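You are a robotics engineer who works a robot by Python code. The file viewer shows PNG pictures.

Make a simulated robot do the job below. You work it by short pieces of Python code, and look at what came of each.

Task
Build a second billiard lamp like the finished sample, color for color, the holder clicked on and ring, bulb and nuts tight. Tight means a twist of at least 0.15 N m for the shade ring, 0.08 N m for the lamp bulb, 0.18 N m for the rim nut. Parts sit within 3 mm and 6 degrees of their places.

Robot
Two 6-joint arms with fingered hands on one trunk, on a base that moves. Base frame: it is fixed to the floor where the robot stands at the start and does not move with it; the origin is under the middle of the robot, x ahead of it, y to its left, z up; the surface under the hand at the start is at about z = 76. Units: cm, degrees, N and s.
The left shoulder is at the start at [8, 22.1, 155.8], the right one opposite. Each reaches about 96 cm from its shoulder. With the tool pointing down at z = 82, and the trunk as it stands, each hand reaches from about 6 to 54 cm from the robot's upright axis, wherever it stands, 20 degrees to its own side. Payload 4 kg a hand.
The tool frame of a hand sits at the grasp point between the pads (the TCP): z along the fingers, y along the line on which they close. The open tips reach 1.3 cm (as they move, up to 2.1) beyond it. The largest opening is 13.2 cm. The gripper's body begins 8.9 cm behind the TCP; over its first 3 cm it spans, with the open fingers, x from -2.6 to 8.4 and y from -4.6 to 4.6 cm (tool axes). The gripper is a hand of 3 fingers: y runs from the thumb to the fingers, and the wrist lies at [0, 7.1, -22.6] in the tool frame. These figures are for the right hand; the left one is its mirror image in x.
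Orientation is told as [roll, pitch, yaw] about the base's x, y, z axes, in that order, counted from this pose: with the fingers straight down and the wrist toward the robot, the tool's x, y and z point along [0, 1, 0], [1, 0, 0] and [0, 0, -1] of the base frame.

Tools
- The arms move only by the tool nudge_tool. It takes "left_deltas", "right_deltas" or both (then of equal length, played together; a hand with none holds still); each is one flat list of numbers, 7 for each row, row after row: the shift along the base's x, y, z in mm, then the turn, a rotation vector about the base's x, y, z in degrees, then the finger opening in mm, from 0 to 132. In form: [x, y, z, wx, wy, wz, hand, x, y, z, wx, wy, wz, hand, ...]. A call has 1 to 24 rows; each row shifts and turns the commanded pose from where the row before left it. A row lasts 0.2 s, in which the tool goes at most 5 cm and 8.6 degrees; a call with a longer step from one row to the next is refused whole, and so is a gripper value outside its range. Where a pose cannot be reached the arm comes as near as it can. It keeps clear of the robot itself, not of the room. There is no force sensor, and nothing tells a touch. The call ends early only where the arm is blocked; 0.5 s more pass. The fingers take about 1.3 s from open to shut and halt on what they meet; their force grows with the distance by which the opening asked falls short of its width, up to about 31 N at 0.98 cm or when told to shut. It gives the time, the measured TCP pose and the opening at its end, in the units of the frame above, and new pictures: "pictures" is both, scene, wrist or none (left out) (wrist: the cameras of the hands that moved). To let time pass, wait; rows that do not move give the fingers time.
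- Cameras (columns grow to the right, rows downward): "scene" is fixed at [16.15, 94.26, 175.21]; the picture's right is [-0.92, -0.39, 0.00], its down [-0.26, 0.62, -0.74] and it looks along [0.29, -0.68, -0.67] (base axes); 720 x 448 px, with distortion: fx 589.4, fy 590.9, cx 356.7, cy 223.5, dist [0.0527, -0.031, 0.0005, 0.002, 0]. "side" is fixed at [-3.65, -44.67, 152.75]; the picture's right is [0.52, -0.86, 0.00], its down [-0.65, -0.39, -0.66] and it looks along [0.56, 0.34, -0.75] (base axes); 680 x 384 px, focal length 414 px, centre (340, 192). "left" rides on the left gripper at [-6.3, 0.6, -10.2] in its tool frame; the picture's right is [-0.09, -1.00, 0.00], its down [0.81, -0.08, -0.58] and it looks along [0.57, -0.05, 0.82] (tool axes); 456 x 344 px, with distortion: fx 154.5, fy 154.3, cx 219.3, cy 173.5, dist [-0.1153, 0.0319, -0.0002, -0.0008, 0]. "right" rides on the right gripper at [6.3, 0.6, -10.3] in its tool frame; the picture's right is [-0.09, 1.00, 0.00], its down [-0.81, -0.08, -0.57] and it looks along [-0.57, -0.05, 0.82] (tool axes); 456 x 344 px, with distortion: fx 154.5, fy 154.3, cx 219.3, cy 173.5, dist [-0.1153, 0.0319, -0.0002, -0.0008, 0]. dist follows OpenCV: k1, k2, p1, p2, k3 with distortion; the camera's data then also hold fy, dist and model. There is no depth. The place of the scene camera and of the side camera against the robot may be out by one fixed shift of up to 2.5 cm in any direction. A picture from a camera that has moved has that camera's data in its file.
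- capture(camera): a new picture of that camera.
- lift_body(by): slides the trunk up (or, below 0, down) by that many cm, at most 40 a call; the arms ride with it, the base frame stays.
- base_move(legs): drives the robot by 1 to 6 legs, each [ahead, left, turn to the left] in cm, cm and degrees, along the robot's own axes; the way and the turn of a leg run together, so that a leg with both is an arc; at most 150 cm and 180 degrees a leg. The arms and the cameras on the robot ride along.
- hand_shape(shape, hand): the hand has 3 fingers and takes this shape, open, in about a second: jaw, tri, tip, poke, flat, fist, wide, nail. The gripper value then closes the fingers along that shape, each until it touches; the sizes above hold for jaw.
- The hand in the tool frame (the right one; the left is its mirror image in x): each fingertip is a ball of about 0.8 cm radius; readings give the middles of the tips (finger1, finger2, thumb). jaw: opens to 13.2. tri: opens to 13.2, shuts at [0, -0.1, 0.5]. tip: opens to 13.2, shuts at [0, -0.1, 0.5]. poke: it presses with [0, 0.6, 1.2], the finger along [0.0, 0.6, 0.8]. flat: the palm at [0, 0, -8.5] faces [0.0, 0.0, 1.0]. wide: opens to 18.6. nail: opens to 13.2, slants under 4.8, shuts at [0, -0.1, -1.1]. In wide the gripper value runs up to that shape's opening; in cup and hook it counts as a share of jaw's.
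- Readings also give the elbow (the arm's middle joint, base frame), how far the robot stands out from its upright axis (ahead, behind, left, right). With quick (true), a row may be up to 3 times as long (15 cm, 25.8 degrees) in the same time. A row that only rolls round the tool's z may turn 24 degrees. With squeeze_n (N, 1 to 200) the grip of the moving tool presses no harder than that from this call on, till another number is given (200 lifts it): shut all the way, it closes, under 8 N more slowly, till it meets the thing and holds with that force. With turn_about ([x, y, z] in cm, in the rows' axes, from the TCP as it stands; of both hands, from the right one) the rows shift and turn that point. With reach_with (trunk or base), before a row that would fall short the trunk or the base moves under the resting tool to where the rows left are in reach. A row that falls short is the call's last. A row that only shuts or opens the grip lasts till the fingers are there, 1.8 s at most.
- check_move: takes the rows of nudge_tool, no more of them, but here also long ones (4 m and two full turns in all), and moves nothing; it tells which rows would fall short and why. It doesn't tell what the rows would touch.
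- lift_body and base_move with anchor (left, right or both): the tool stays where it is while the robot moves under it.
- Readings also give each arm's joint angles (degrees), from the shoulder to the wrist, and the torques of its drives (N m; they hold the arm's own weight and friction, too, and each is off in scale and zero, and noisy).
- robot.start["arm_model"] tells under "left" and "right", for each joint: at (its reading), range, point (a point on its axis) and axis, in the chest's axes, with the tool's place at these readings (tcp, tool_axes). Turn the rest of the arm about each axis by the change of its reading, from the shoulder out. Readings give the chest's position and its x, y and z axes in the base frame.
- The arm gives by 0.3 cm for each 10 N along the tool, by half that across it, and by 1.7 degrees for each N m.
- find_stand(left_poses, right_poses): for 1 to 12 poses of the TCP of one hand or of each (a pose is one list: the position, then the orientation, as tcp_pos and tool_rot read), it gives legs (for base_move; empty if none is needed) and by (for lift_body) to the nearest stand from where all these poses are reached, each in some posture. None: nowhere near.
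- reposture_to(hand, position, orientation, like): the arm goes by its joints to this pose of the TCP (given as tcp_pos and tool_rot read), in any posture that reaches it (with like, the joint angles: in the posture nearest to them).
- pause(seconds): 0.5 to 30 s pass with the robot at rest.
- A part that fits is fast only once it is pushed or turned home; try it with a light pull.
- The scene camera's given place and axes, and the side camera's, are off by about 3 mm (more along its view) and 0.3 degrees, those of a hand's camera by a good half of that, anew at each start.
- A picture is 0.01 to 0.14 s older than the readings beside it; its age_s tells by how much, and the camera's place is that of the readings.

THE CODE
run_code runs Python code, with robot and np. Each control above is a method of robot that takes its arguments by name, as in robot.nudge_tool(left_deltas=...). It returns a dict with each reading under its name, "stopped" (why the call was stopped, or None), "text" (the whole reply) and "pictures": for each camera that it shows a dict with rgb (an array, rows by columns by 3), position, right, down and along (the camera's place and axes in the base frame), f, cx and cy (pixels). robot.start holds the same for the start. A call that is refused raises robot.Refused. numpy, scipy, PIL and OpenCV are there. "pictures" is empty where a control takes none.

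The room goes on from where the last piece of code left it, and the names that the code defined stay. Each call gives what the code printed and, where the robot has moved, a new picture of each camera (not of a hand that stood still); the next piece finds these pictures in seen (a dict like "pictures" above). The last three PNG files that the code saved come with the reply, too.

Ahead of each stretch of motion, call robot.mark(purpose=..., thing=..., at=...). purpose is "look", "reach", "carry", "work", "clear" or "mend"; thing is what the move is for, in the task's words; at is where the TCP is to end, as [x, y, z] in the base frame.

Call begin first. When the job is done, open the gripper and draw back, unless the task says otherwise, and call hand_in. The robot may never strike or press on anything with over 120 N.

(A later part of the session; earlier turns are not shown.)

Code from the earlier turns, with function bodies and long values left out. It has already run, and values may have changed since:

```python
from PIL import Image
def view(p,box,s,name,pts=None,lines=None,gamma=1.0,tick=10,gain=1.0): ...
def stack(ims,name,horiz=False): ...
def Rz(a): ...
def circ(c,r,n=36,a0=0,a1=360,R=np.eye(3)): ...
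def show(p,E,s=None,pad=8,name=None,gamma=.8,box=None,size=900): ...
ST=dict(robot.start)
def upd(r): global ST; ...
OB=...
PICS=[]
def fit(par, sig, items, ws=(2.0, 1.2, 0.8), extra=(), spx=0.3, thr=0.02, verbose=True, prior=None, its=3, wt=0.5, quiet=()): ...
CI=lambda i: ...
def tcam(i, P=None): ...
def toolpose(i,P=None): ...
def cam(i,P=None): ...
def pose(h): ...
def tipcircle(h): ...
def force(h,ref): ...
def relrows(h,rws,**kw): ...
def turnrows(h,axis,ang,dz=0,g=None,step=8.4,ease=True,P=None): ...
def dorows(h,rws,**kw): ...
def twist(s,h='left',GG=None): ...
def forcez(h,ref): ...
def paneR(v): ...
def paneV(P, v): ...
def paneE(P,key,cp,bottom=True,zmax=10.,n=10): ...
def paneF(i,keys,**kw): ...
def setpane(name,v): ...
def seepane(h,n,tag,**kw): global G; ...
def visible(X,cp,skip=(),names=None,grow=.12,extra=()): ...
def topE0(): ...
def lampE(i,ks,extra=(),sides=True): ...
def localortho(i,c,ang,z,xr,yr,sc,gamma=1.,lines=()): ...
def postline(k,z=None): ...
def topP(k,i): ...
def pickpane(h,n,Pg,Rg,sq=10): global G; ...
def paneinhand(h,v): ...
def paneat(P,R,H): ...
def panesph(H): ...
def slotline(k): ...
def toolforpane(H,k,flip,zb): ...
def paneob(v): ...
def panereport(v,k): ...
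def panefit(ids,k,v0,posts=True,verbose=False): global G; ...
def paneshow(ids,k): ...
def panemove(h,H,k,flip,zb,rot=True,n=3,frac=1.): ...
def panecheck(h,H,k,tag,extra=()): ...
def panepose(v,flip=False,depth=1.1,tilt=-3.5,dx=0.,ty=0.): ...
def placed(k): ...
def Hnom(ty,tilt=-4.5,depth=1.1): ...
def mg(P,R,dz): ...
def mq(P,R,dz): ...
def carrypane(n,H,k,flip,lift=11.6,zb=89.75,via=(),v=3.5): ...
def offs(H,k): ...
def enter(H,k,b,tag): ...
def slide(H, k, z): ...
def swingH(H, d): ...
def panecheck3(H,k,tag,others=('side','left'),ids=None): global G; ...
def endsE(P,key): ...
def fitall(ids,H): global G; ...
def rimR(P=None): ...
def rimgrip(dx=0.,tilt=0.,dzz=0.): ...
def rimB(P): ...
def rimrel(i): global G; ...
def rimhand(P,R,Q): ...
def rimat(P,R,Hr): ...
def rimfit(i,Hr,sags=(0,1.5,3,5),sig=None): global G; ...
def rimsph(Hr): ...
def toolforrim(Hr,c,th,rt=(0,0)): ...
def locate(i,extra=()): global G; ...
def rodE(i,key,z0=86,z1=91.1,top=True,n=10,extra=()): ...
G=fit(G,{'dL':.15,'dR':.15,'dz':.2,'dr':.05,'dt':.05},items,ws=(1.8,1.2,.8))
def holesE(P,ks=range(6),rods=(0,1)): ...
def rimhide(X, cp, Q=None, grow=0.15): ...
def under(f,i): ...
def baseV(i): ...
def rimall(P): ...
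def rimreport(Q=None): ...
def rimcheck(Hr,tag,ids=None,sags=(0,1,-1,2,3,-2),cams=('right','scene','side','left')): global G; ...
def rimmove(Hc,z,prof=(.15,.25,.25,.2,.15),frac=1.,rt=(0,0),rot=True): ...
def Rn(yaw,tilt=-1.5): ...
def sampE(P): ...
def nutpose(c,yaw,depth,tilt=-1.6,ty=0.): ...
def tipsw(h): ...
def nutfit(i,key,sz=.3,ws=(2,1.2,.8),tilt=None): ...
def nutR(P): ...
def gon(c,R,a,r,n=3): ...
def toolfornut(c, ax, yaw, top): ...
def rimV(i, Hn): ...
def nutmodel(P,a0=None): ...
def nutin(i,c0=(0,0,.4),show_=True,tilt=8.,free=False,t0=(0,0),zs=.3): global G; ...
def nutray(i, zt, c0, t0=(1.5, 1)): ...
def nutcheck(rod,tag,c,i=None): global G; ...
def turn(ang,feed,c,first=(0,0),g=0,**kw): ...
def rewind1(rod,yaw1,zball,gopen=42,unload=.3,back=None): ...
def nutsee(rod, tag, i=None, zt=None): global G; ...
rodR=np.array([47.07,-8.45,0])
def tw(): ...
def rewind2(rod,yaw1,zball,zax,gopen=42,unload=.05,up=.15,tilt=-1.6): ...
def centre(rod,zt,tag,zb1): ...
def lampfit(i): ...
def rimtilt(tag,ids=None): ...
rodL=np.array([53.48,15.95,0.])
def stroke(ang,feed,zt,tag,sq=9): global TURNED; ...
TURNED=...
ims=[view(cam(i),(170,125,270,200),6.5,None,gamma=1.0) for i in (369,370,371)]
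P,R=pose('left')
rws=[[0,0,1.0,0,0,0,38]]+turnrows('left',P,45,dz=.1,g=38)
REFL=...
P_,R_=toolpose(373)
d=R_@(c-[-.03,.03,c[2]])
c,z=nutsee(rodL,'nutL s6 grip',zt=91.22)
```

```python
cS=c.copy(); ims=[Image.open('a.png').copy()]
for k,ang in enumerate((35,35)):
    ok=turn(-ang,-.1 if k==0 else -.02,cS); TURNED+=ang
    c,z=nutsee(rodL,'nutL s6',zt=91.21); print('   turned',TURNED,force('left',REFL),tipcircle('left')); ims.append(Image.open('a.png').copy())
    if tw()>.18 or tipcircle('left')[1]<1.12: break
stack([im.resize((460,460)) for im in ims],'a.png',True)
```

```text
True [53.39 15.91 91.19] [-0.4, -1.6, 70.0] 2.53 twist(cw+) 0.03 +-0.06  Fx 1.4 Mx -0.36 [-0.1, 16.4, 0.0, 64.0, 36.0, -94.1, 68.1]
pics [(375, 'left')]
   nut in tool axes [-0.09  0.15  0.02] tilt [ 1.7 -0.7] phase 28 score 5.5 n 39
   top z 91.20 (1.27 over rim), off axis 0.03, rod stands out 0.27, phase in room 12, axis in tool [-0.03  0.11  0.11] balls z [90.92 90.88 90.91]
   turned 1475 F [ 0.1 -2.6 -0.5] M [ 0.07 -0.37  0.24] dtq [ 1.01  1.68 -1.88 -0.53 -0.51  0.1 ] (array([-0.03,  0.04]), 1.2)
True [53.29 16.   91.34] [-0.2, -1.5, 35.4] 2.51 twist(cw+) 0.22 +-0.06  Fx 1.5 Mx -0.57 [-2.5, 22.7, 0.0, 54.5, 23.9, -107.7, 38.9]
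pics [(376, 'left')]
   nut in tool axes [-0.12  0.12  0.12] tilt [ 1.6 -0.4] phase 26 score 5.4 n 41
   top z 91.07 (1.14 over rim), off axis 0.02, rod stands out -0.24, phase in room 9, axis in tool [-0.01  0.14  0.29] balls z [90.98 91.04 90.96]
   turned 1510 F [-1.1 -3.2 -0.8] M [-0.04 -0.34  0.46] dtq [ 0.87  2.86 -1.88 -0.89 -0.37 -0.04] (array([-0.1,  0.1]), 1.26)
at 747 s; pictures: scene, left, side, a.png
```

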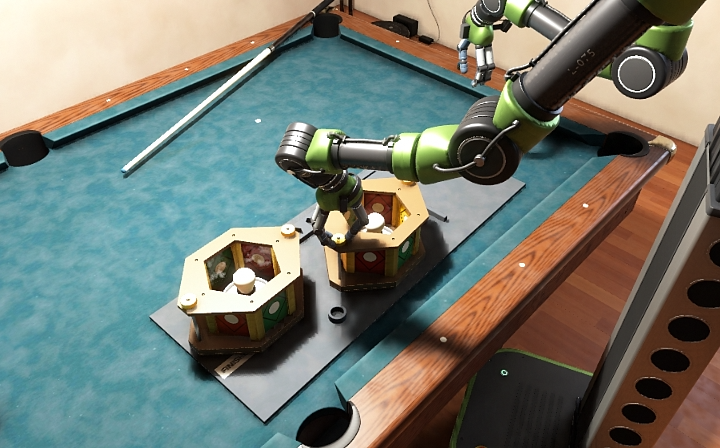

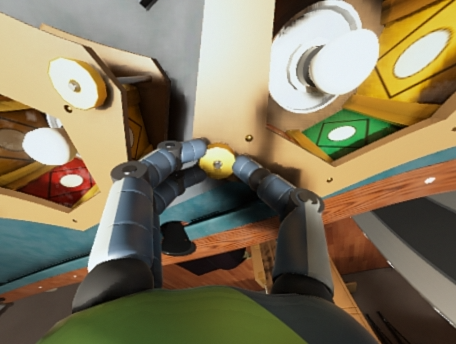

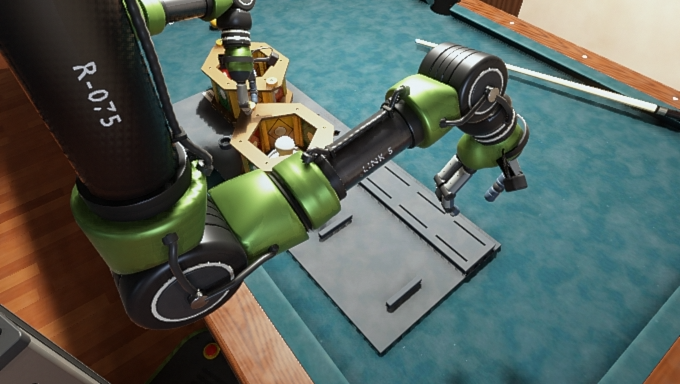

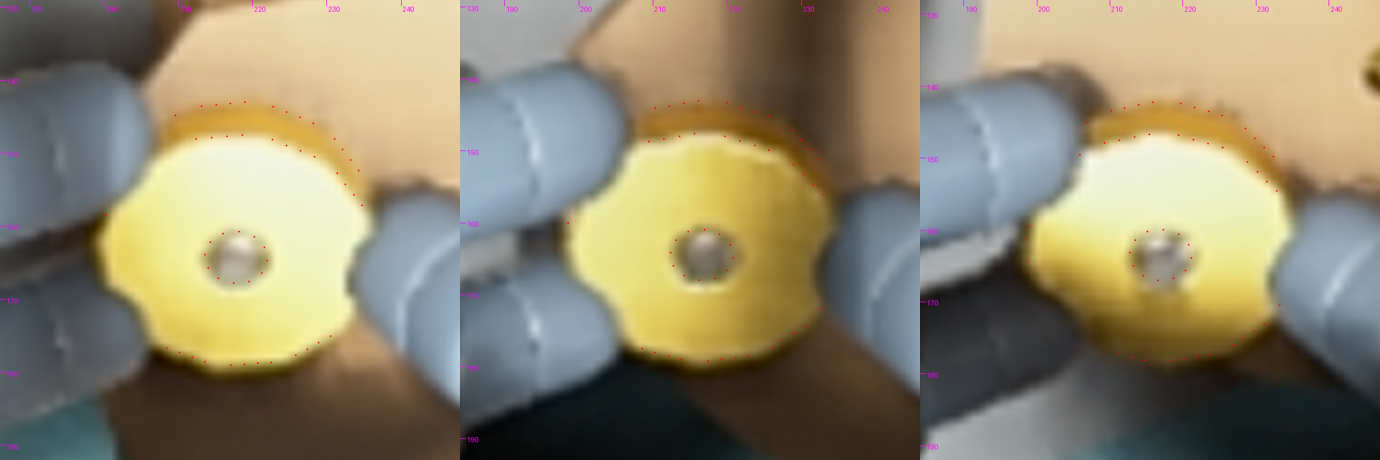

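```python
r=robot.capture(camera='left'); print([k for k in r.keys()])
for k in range(4):
    r=robot.capture(camera='left'); print(r.get('left_joint torques'),r.get('clock'))
print(ST['left_joint torques'])
for i in (368,369,370,371,373,374,375,376):
    s=PICS[i]['st']; print(i,s['left_tool_rot'],s['left_joint torques'],twist(s))
ims=[view(cam(i),(190,135,246,191),8,None,gamma=1.3) for i in (369,370,371,374,375,376)]
stack([stack(ims[:3],None,True),stack(ims[3:],None,True)],'a.png')
Q=rimtilt('L s6')
```

```text
['stopped', 'text', 'taken', 'pictures']
None None
None None
None None
None None
[0.63, 14.14, 1.57, 6.56, -0.45, -0.09, 0.0]
368 [-0.1, -1.7, 159.9] [0.06, 9.94, 1.68, 8.18, -0.02, 0.4, 0.11] twist(cw+) -0.14 +-0.08  Fx -0.2 Mx -0.18
369 [-0.1, -1.8, 159.7] [0.84, 9.18, 2.01, 9.1, -0.22, 0.28, -0.04] twist(cw+) -0.03 +-0.08  Fx -1.0 Mx -0.33
370 [-0.1, -1.7, 100.1] [1.17, 12.77, 1.48, 8.61, -0.65, 0.14, 0.01] twist(cw+) -0.01 +-0.06  Fx -0.3 Mx -1.06
371 [-0.2, -1.3, 60.0] [-0.21, 15.25, 1.56, 8.36, 0.5, -0.22, 0.1] twist(cw+) -0.07 +-0.06  Fx 0.2 Mx 0.20
373 [0.0, -1.6, 104.9] [-0.24, 11.28, 1.65, 8.44, 0.44, 0.28, 0.04] twist(cw+) -0.06 +-0.06  Fx -0.3 Mx 0.07
374 [-0.1, -1.6, 104.8] [0.67, 11.54, 1.69, 7.31, -0.16, 0.15, 0.09] twist(cw+) -0.08 +-0.06  Fx -0.0 Mx -0.58
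375 [-0.4, -1.6, 70.0] [0.77, 12.96, 1.93, 6.56, -0.09, -0.23, 0.14] twist(cw+) 0.03 +-0.06  Fx 1.4 Mx -0.36
376 [-0.2, -1.5, 35.4] [0.63, 14.14, 1.57, 6.56, -0.45, -0.09, 0.0] twist(cw+) 0.22 +-0.06  Fx 1.5 Mx -0.57
pics [(377, 'scene')]
   rim ends z: L 89.90 R 89.72 centre [50.32  3.81 89.81] tilt [-0.28 -0.41] yaw 75.24
at 747 s; pictures: a.png, b.png
```

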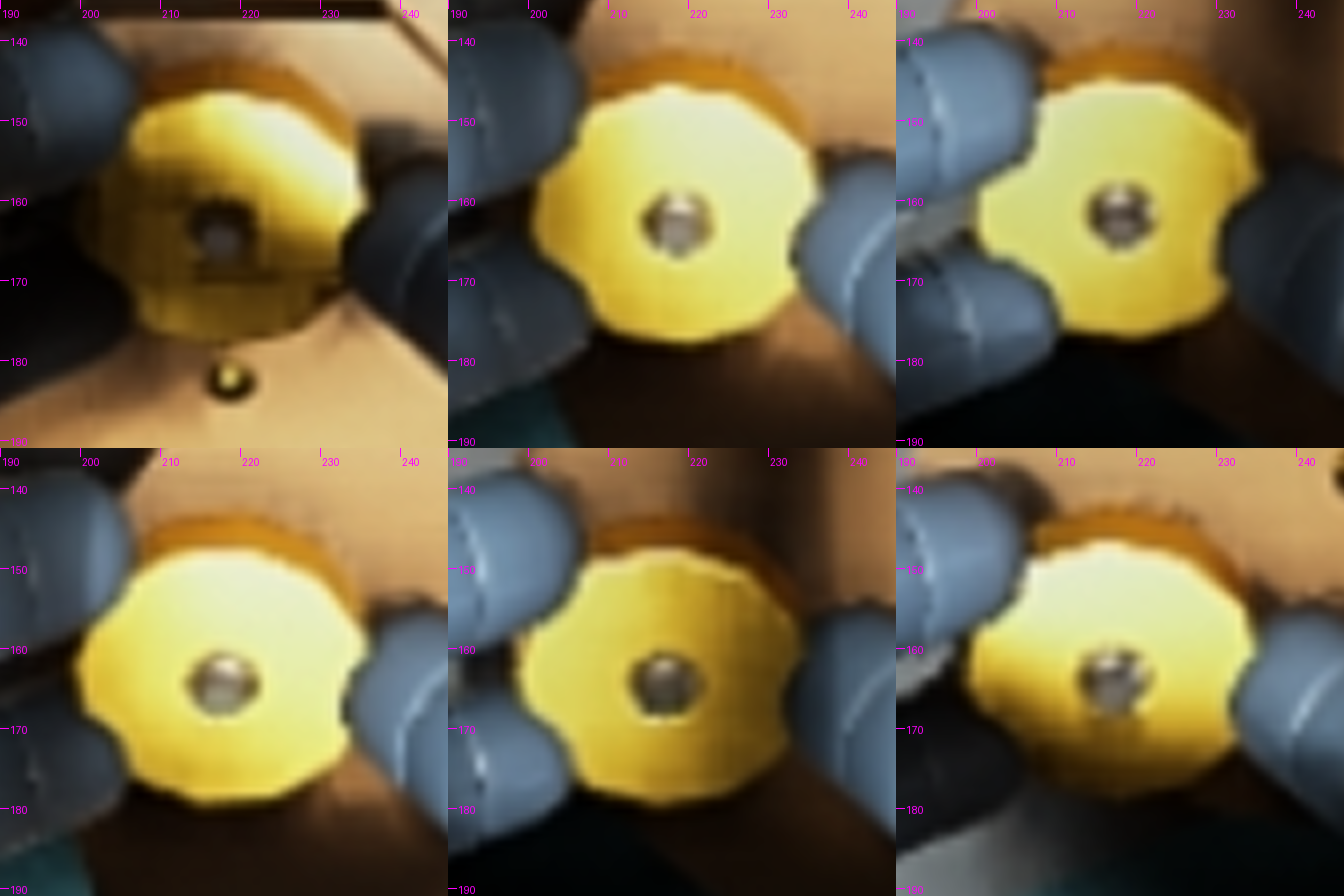

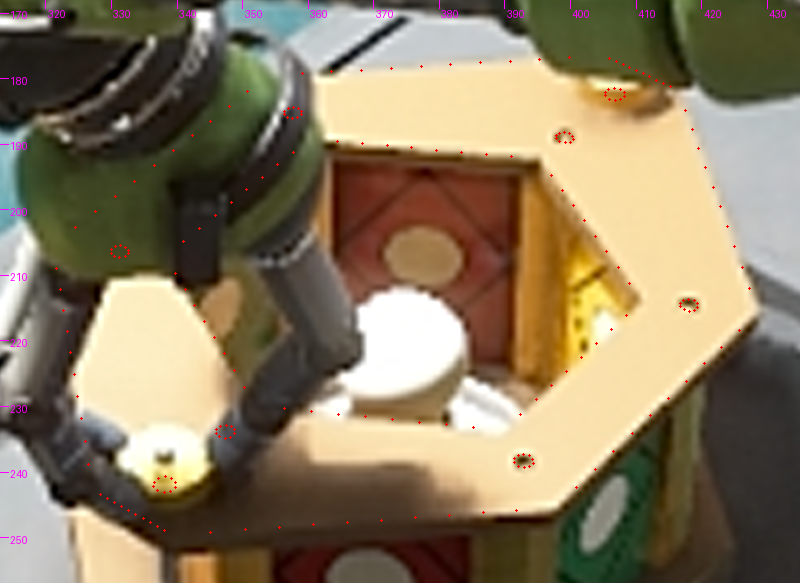

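```python
def twavg(n=4):
    v=[tw()]
    for k in range(n):
        upd(robot.pause(seconds=.5)); v.append(tw())
    print('   twists',v,'mean %.2f'%np.mean(v),'j7',ST['left_joint torques'][-1]); return np.mean(v)
twavg(4)
```

```text
twists [0.22, 0.06, 0.07, 0.1, 0.06] mean 0.10 j7 0.1
at 749 s; pictures: scene, side
```

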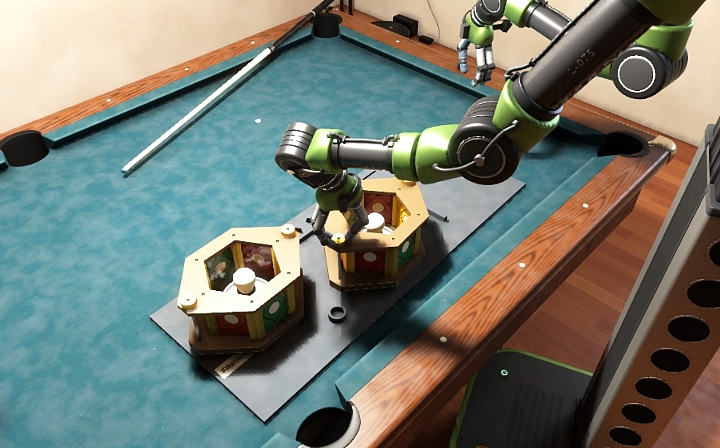

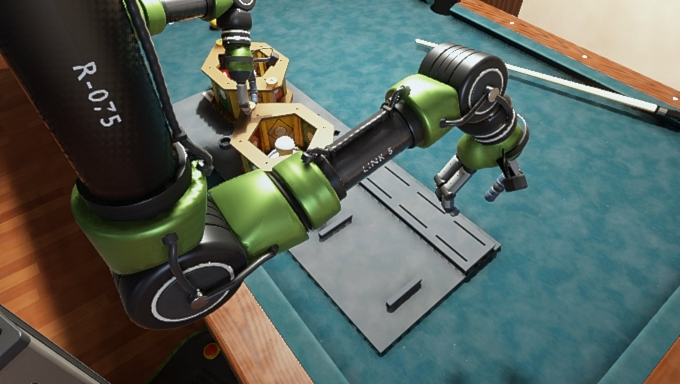

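```python
ims=[]
ok=turn(-15,-.02,cS); TURNED+=15
c,z=nutsee(rodL,'nutL s7',zt=91.2); print('   turned',TURNED,force('left',REFL),tipcircle('left'),ST['left_fingertips']); twavg(2)
```

```text
True [53.31 16.02 91.28] [0.1, -1.4, 20.0] 2.04 twist(cw+) -0.03 +-0.07  Fx 1.7 Mx -1.22 [-4.2, 24.6, 0.0, 51.3, 16.0, -111.1, 25.2]
pics [(378, 'left')]
   nut in tool axes [-0.14  0.28  0.07] tilt [2.  0.2] phase 22 score 3.2 n 24
   top z 91.06 (1.13 over rim), off axis 0.11, rod stands out 0.29, phase in room 28, axis in tool [-0.04  0.17  0.23] balls z [90.88 90.92 91.09]
   turned 1525 F [-3.7 -3.   0.1] M [-0.3  -0.34  0.28] dtq [ 0.81  4.07 -1.24 -1.15  0.37  0.17] (array([-0.13,  0.19]), 0.92) [[-1.2, 1.54, 0.45], [1.19, 1.29, 0.4], [0.03, -1.53, 0.16]]
   twists [-0.03, -0.07, -0.02] mean -0.04 j7 0.29
at 753 s; pictures: scene, left, side, a.png
```

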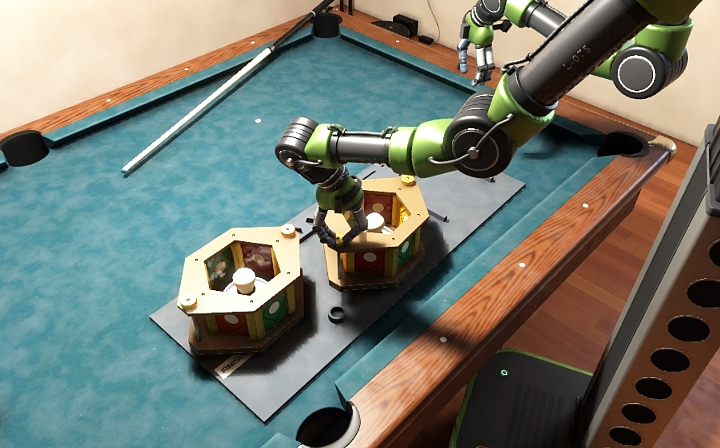

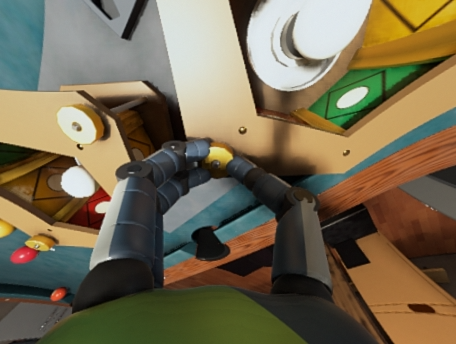

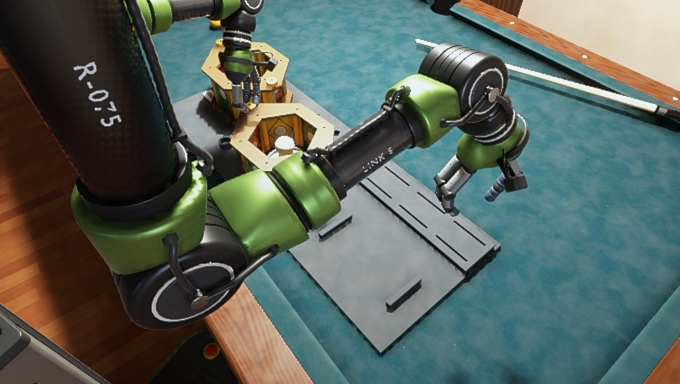

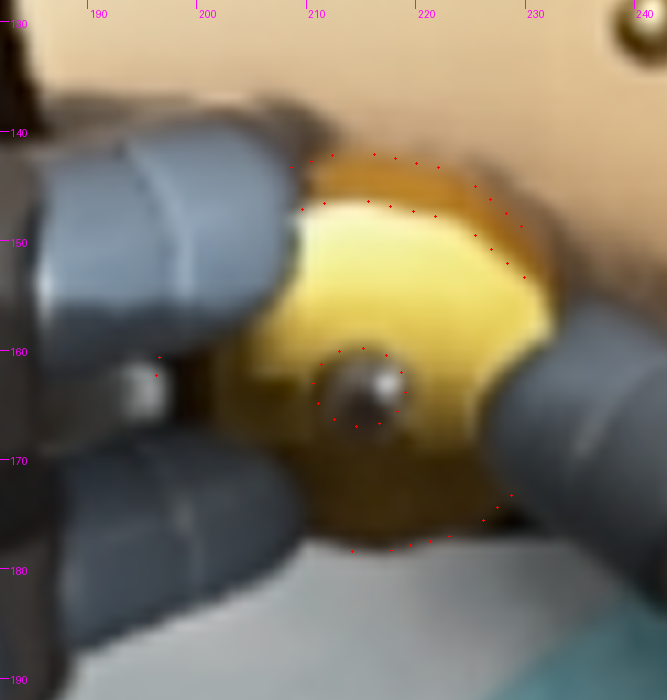

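```python
P,R=pose('left'); d=np.r_[rodL[:2]-P[:2],0]
rws=[[0,0,3.0,0,0,0,37]]+turnrows('left',P,75,dz=.1,g=37)
for r_ in rws[1:]: r_[0]+=d[0]*8/(len(rws)-1); r_[1]+=d[1]*8/(len(rws)-1)
if dorows('left',rws):
    print(ST['left_tcp_pos'],ST['left_tool_rot'],ST['left_width'],twist(ST)); REFL=dict(ST)
    c,z=nutsee(rodL,'nutL r6',zt=91.2); print(tipcircle('left')); iO=len(PICS)-1
```

```text
[53.5, 15.78, 91.52] [-0.1, -1.6, 95.2] 3.73 twist(cw+) 0.04 +-0.06  Fx -0.2 Mx 0.27
pics [(379, 'left')]
   nut in tool axes [-0.19  0.1   0.37] tilt [ 1.7 -0.2] phase 29 score 8.5 n 51
   top z 90.94 (1.01 over rim), off axis 0.03, rod stands out 0.40, phase in room 6, axis in tool [-0.    0.12  0.68] balls z [91.12 91.16 91.12]
(array([-0.04,  0.11]), 1.96)
at 756 s; pictures: scene, left, side, a.png
```

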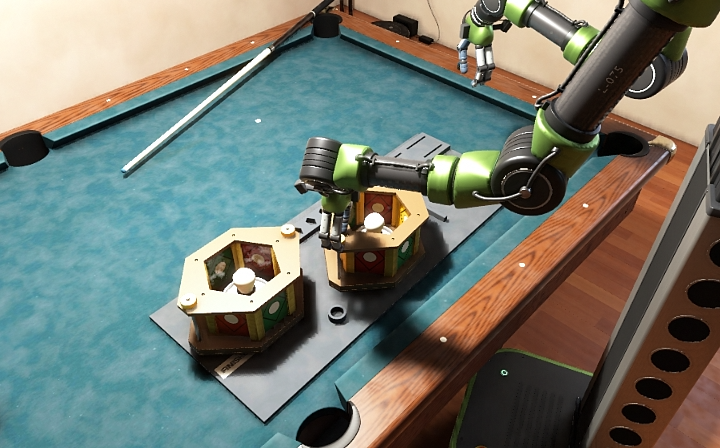

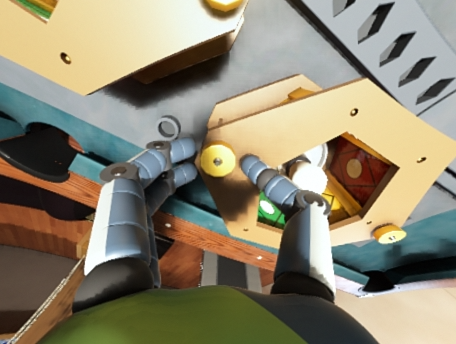

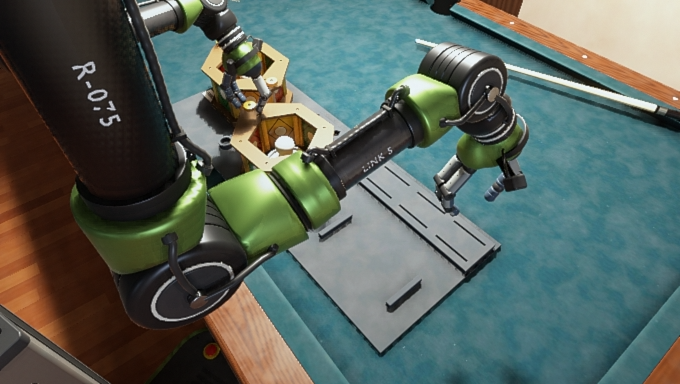

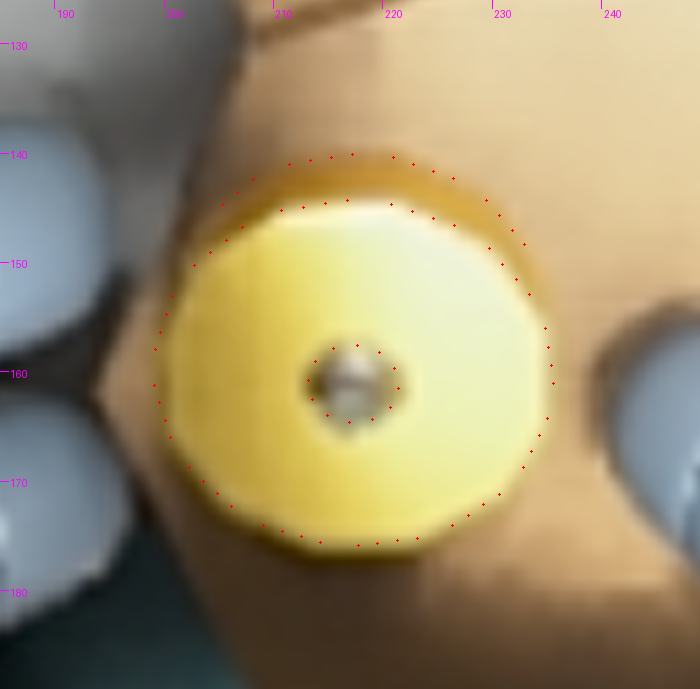

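```python
for i in (373,374,375,376,378,379): print(i,G['e%d'%i].round(2))
im=show(cam(379),np.vstack([rimall(G),circ(np.r_[rodL[:2],91.2],1.49,24),circ(np.r_[rodR[:2],91.2],1.49,24)]),box=(170,60,440,280),size=1100,gamma=1.2); im.save('a.png')
Q=rimtilt('L r6')
```

```text
373 [ 0.01 -0.11  0.07 -0.08  0.07  0.07]
374 [ 0.03 -0.1   0.07 -0.05  0.07  0.09]
375 [ 0.04 -0.05  0.08 -0.14  0.07  0.03]
376 [ 0.01 -0.05  0.03 -0.02  0.04  0.05]
378 [-0.01 -0.12  0.02 -0.01 -0.    0.05]
379 [ 0.02 -0.03  0.05 -0.    0.06  0.15]
pics [(380, 'scene')]
   rim ends z: L 89.74 R 89.79 centre [50.31  3.79 89.76] tilt [0.06 0.1 ] yaw 75.16
at 756 s; pictures: a.png, b.png
```

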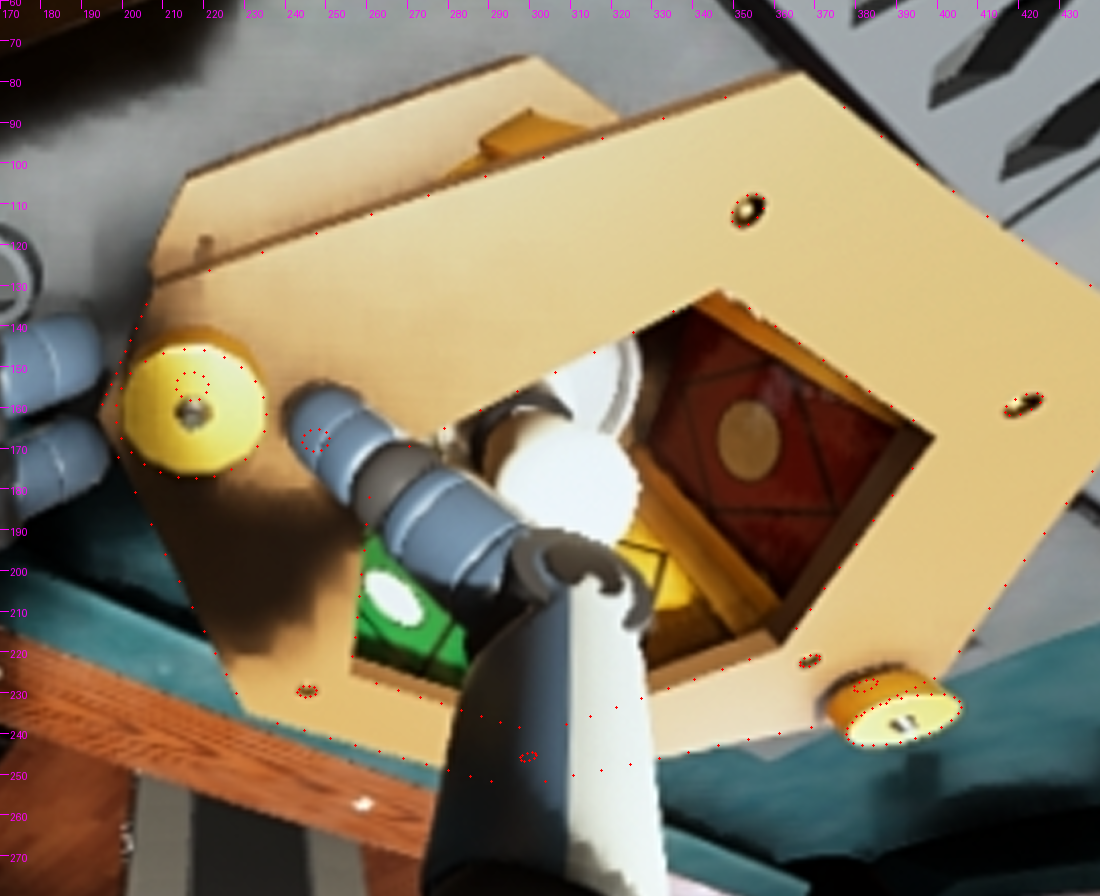

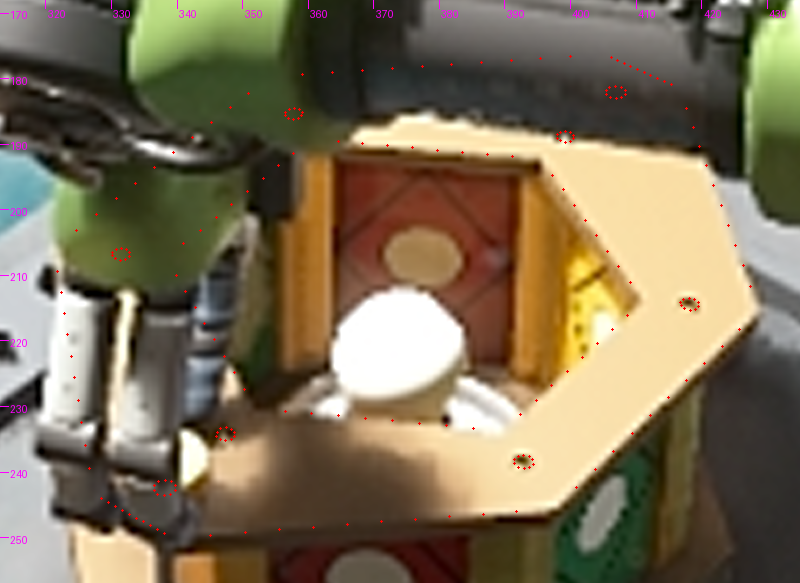

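```python
print({k:np.round(G[k],3) for k in ['bc','bth','hl','hw','rv','ro','ex','ey','ri','rc','rth','rt','rT','rh','rH','hR','dL','dR','dz','dr']})
def rodpts(P): 
    return np.vstack([circ(np.r_[rodL[:2],z],.25,8) for z in (79,81,83,85)])
ims=[]
for i in (370,373,374,379):
    pts=np.vstack([rimall(G)[:,:3],rodpts(G)[:,:3],circ(np.r_[rodL[:2],91.2],1.49,24)[:,:3],np.c_[OB['base'][1][:,:2],np.full(8,78.96)]])
    ims.append(show(cam(i),pts,box=(185,90,265,185),size=650,gamma=1.1))
stack([stack(ims[:2],None,True),stack(ims[2:],None,True)],'a.png')
```

```text
{'bc': array([50.28 ,  3.785, 78.99 ]), 'bth': np.float64(75.22), 'hl': np.float64(1.453), 'hw': np.float64(0.651), 'rv': np.float64(9.507), 'ro': np.float64(11.784), 'ex': np.float64(14.19), 'ey': np.float64(1.592), 'ri': np.float64(7.977), 'rc': array([50.307,  3.791, 89.928]), 'rth': np.float64(75.305), 'rt': array([-0.035,  0.084]), 'rT': np.float64(0.8), 'rh': np.float64(0.3), 'rH': np.float64(0.35), 'hR': np.float64(12.6), 'dL': array([53.487, 15.937]), 'dR': array([47.04 , -8.446]), 'dz': np.float64(91.426), 'dr': np.float64(0.294)}
at 756 s; pictures: a.png
```

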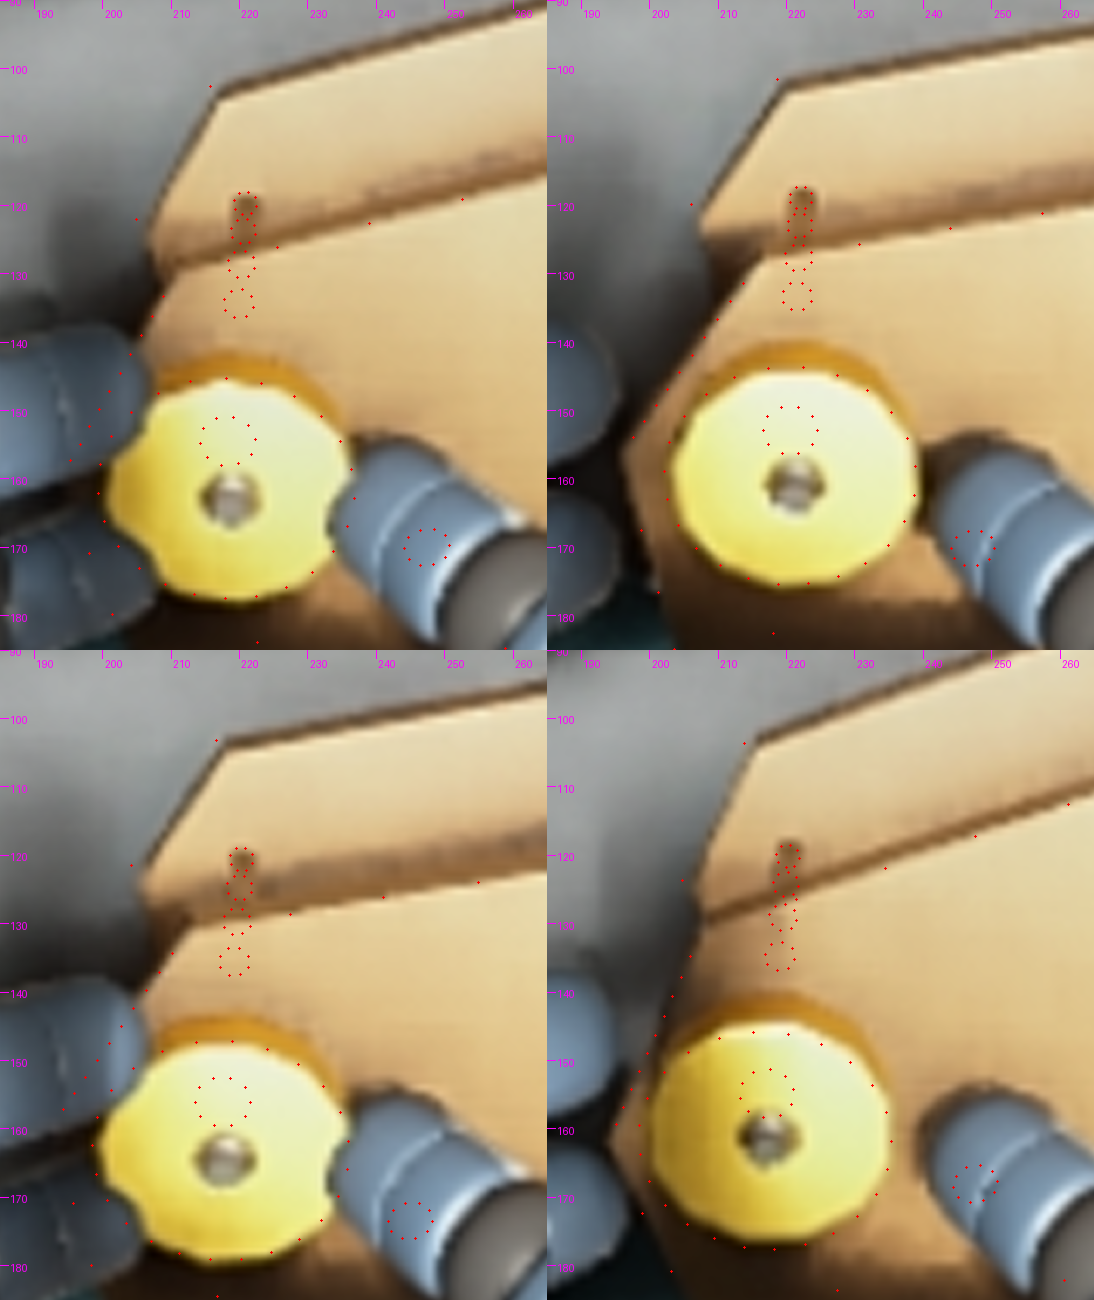

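```python
for i in (348,365,372,377,380,364,368,373,379):
    Q=fit(G,{'bc':[.3,.3,.001],'bth':1.},[(CI(i),baseV(i))],ws=(2,1.2,.8),verbose=False)
    L=Q['bc']+Rz(Q['bth'])@[12.6,0,0]; Rr=Q['bc']+Rz(Q['bth'])@[-12.6,0,0]
    print(i,PICS[i]['cam'],Q['bc'].round(2),'%.2f'%Q['bth'],'L',L[:2].round(2),'R',Rr[:2].round(2))
# nut centre at z=91.19 from open-hand pictures
for i in (368,373,379):
    P_,R_=toolpose(i); c0=R_.T@(np.r_[rodL[:2],91.19]-P_); Hn=nutin(i,c0,t0=(1.6,0),tilt=1.,zs=.2); print(i,(P_+R_@Hn[0]).round(2))
```

```text
348 scene [50.36  3.72 78.99] 75.60 L [53.49 15.92] R [47.22 -8.49]
365 scene [50.3   3.77 78.99] 75.53 L [53.45 15.97] R [47.16 -8.43]
372 scene [50.33  3.75 78.99] 75.59 L [53.47 15.95] R [47.2  -8.45]
377 scene [50.3   3.78 78.99] 75.62 L [53.43 15.98] R [47.17 -8.43]
380 scene [50.41  3.8  78.99] 75.29 L [53.61 15.98] R [47.21 -8.39]
364 left [50.2   3.71 78.99] 75.17 L [53.43 15.89] R [46.98 -8.47]
368 left [50.21  3.74 78.99] 75.31 L [53.4  15.93] R [47.01 -8.45]
373 left [50.27  3.69 78.99] 75.43 L [53.44 15.88] R [47.09 -8.51]
379 left [50.32  3.74 78.99] 75.21 L [53.54 15.92] R [47.1  -8.44]
   nut in tool axes [-0.03 -0.08  0.42] tilt [ 1.8 -0. ] phase 24 score 8.7 n 57
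368 [53.51 15.94 91.28]
   nut in tool axes [-0.14 -0.22  0.57] tilt [ 1.4 -0.2] phase 4 score 11.5 n 62
373 [53.5  15.89 91.21]
   nut in tool axes [-0.11  0.09  0.51] tilt [1.5 0.3] phase 6 score 8.6 n 51
379 [53.59 15.93 91.11]
at 756 s; pictures: a.png
```

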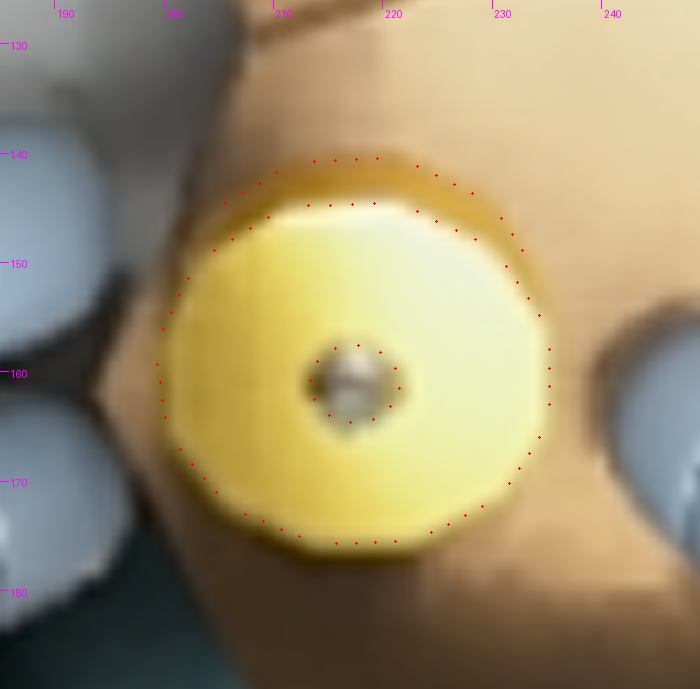

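```python
rodL=np.array([53.61,15.94,0.])
P_,R_=toolpose(379); d=R_@np.array([-.19+.05,.10-.05,0]); print(d.round(2))
relrows('left',[[d[0]*10,d[1]*10,-.5,0,0,0,31],[0,0,-2.3,0,0,0,29],[0,0,0,0,0,0,0]],squeeze_n=24); print(ST['left_tcp_pos'],ST['left_width'],ST['left_fingertips'],twist(ST),force('left',REFL),tipcircle('left'))
c,z=nutsee(rodL,'nutL s8 grip',zt=91.19)
```

```text
[0.13 0.06 0.  ]
[53.72, 15.93, 91.17] 2.53 [[-1.26, 1.55, 0.27], [1.18, 1.53, 0.36], [-0.02, -1.77, 0.23]] twist(cw+) -0.05 +-0.06  Fx 0.5 Mx -0.29 F [ 1.5 -1.5 -1.6] M [-0.26  0.08 -0.1 ] dtq [ 0.24 -0.67  0.69 -0.54 -0.1   0.14] (array([-0.05,  0.11]), 1.08)
pics [(381, 'left')]
   nut in tool axes [-0.04  0.02 -0.  ] tilt [ 1.7 -0.6] phase 7 score 5.9 n 37
   top z 91.14 (1.21 over rim), off axis 0.01, rod stands out 0.16, phase in room 29, axis in tool [0.06 0.02 0.15] balls z [91.07 90.97 91.01]
at 757 s; pictures: scene, left, side, a.png
```

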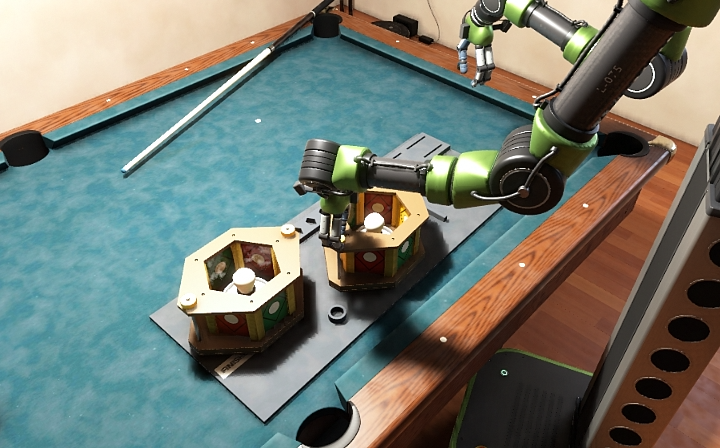

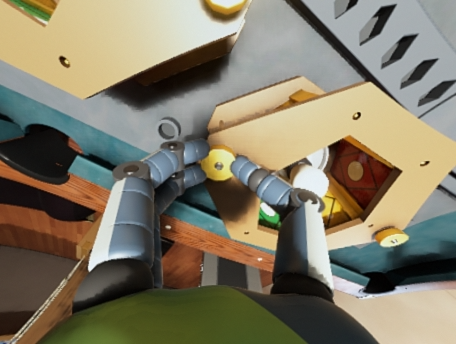

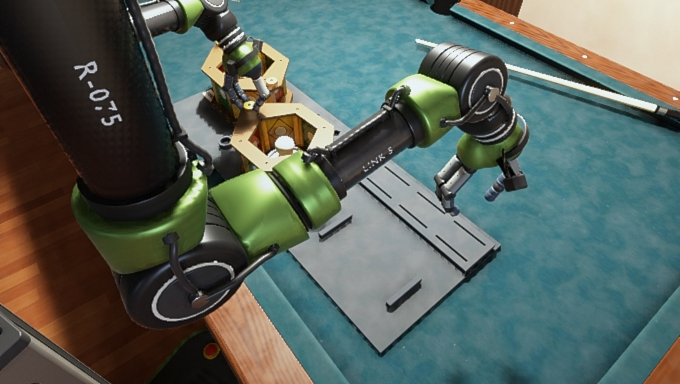

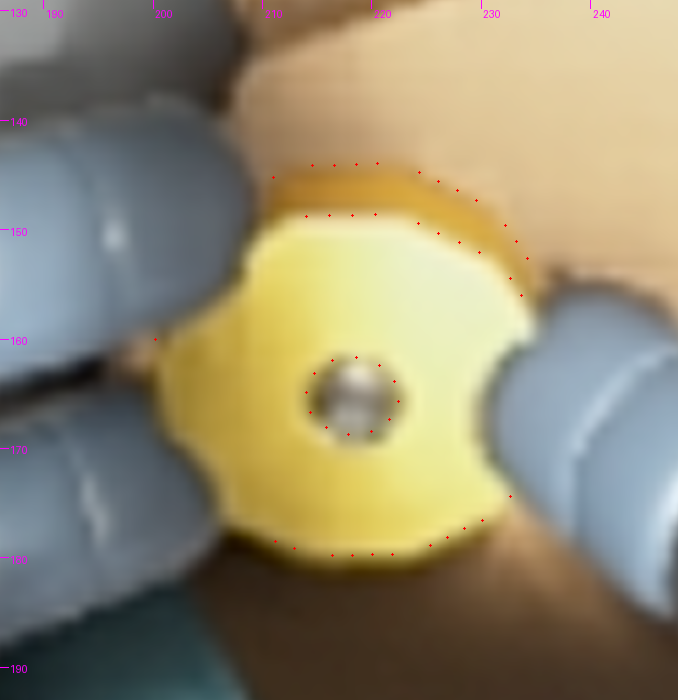

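```python
def ballov(i,box=(165,125,275,200),s=6.2):
    p=tcam(i); tips=np.array(PICS[i]['st']['left_fingertips']); pts=[]
    for t in tips:
        u=t-p['position']; u/=np.linalg.norm(u); a=np.cross(u,[0,0,1.]); a/=np.linalg.norm(a); b=np.cross(u,a)
        pts+=[t]+[t+.8*(np.cos(w)*a+np.sin(w)*b) for w in np.linspace(0,2*np.pi,24,endpoint=False)]
    return show(p,np.array(pts),box=box,size=680,gamma=.8)
stack([stack([ballov(379),ballov(381)],None,True),stack([ballov(354),ballov(374)],None,True)],'a.png')
```

```text
at 757 s; pictures: a.png
```

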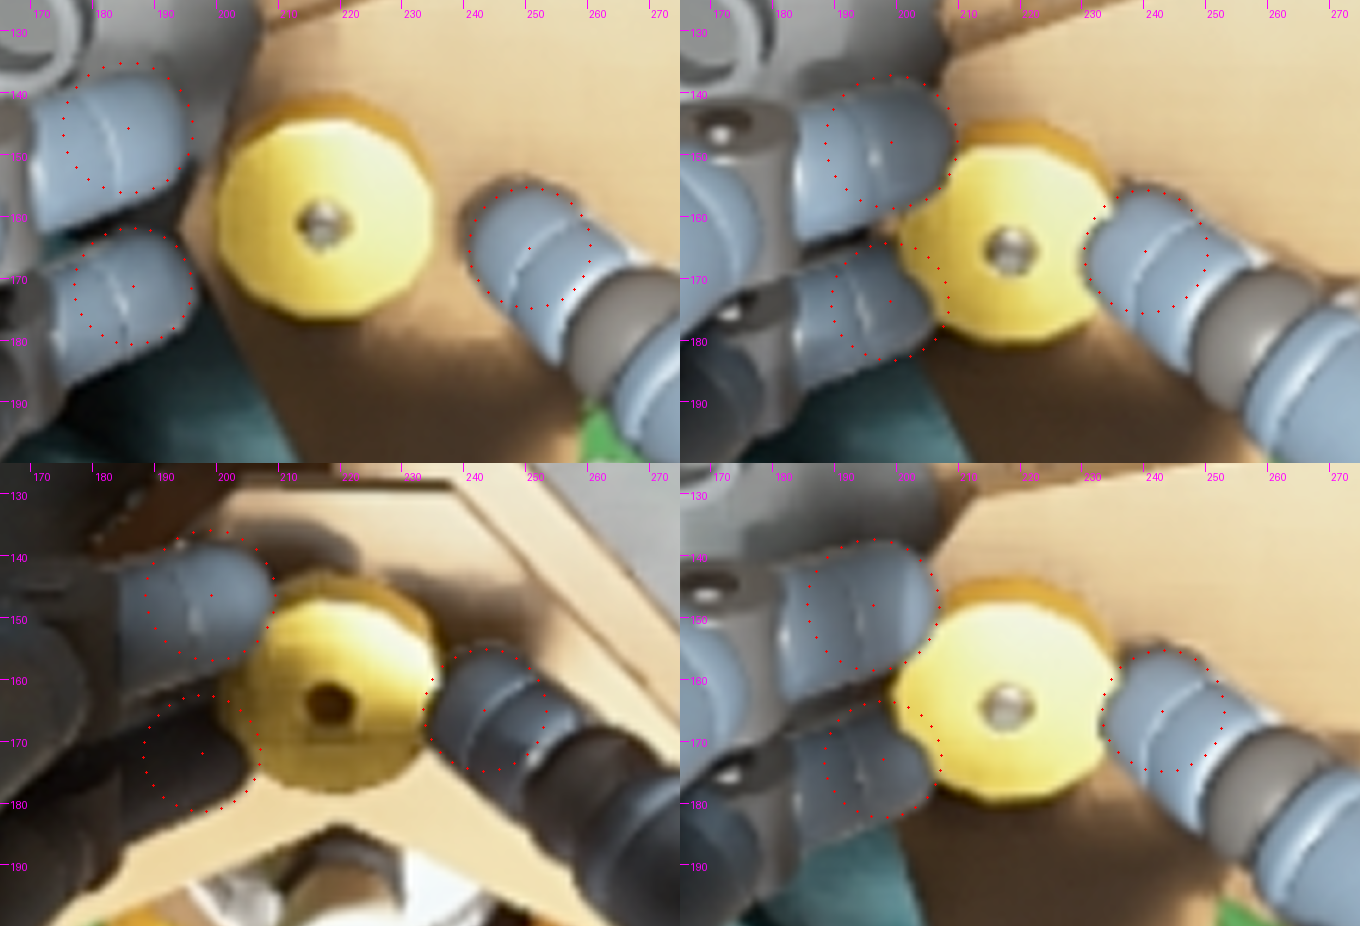

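```python
cS=np.array([-.04,.03,0.]); ims=[Image.open('a.png').copy()]; ims=[]
def tstep(ang,feed,rod,tag,c):
    global TURNED
    P,R=pose('left'); rws=turnrows('left',P+R@c,-ang,dz=feed,g=0,ease=False,step=4.2); ok=dorows('left',rws); TURNED+=ang
    print(ok,ST['left_tcp_pos'],ST['left_tool_rot'],twist(ST),tipcircle('left'),ST['left_fingertips'],force('left',REFL)[:24])
    cc,z=nutsee(rod,tag,zt=91.19); ims.append(Image.open('a.png').copy()); return ok
for k in range(3):
    ok=tstep(8,-.25 if k==0 else 0,rodL,'nutL t%d'%k,cS)
    if not ok or tw()>.25 or tipcircle('left')[1]<.98: break
stack([im.resize((450,450)) for im in ims],'a.png',True)
```

```text
True [53.68, 15.84, 91.23] [-0.4, -1.9, 86.9] twist(cw+) 0.02 +-0.06  Fx 0.2 Mx -1.32 (array([0.02, 0.16]), 0.89) [[-1.23, 1.29, 0.3], [1.21, 1.35, 0.28], [0.04, -1.53, 0.07]] F [-0.4 -4.4  3.3] M [-0
pics [(382, 'left')]
   nut in tool axes [-0.08  0.2   0.02] tilt [ 2. -0.] phase 22 score 4.1 n 25
   top z 91.14 (1.21 over rim), off axis 0.04, rod stands out 0.41, phase in room 5, axis in tool [-0.03  0.16  0.1 ] balls z [90.98 90.99 91.11]
at 758 s; pictures: scene, left, side, a.png
```

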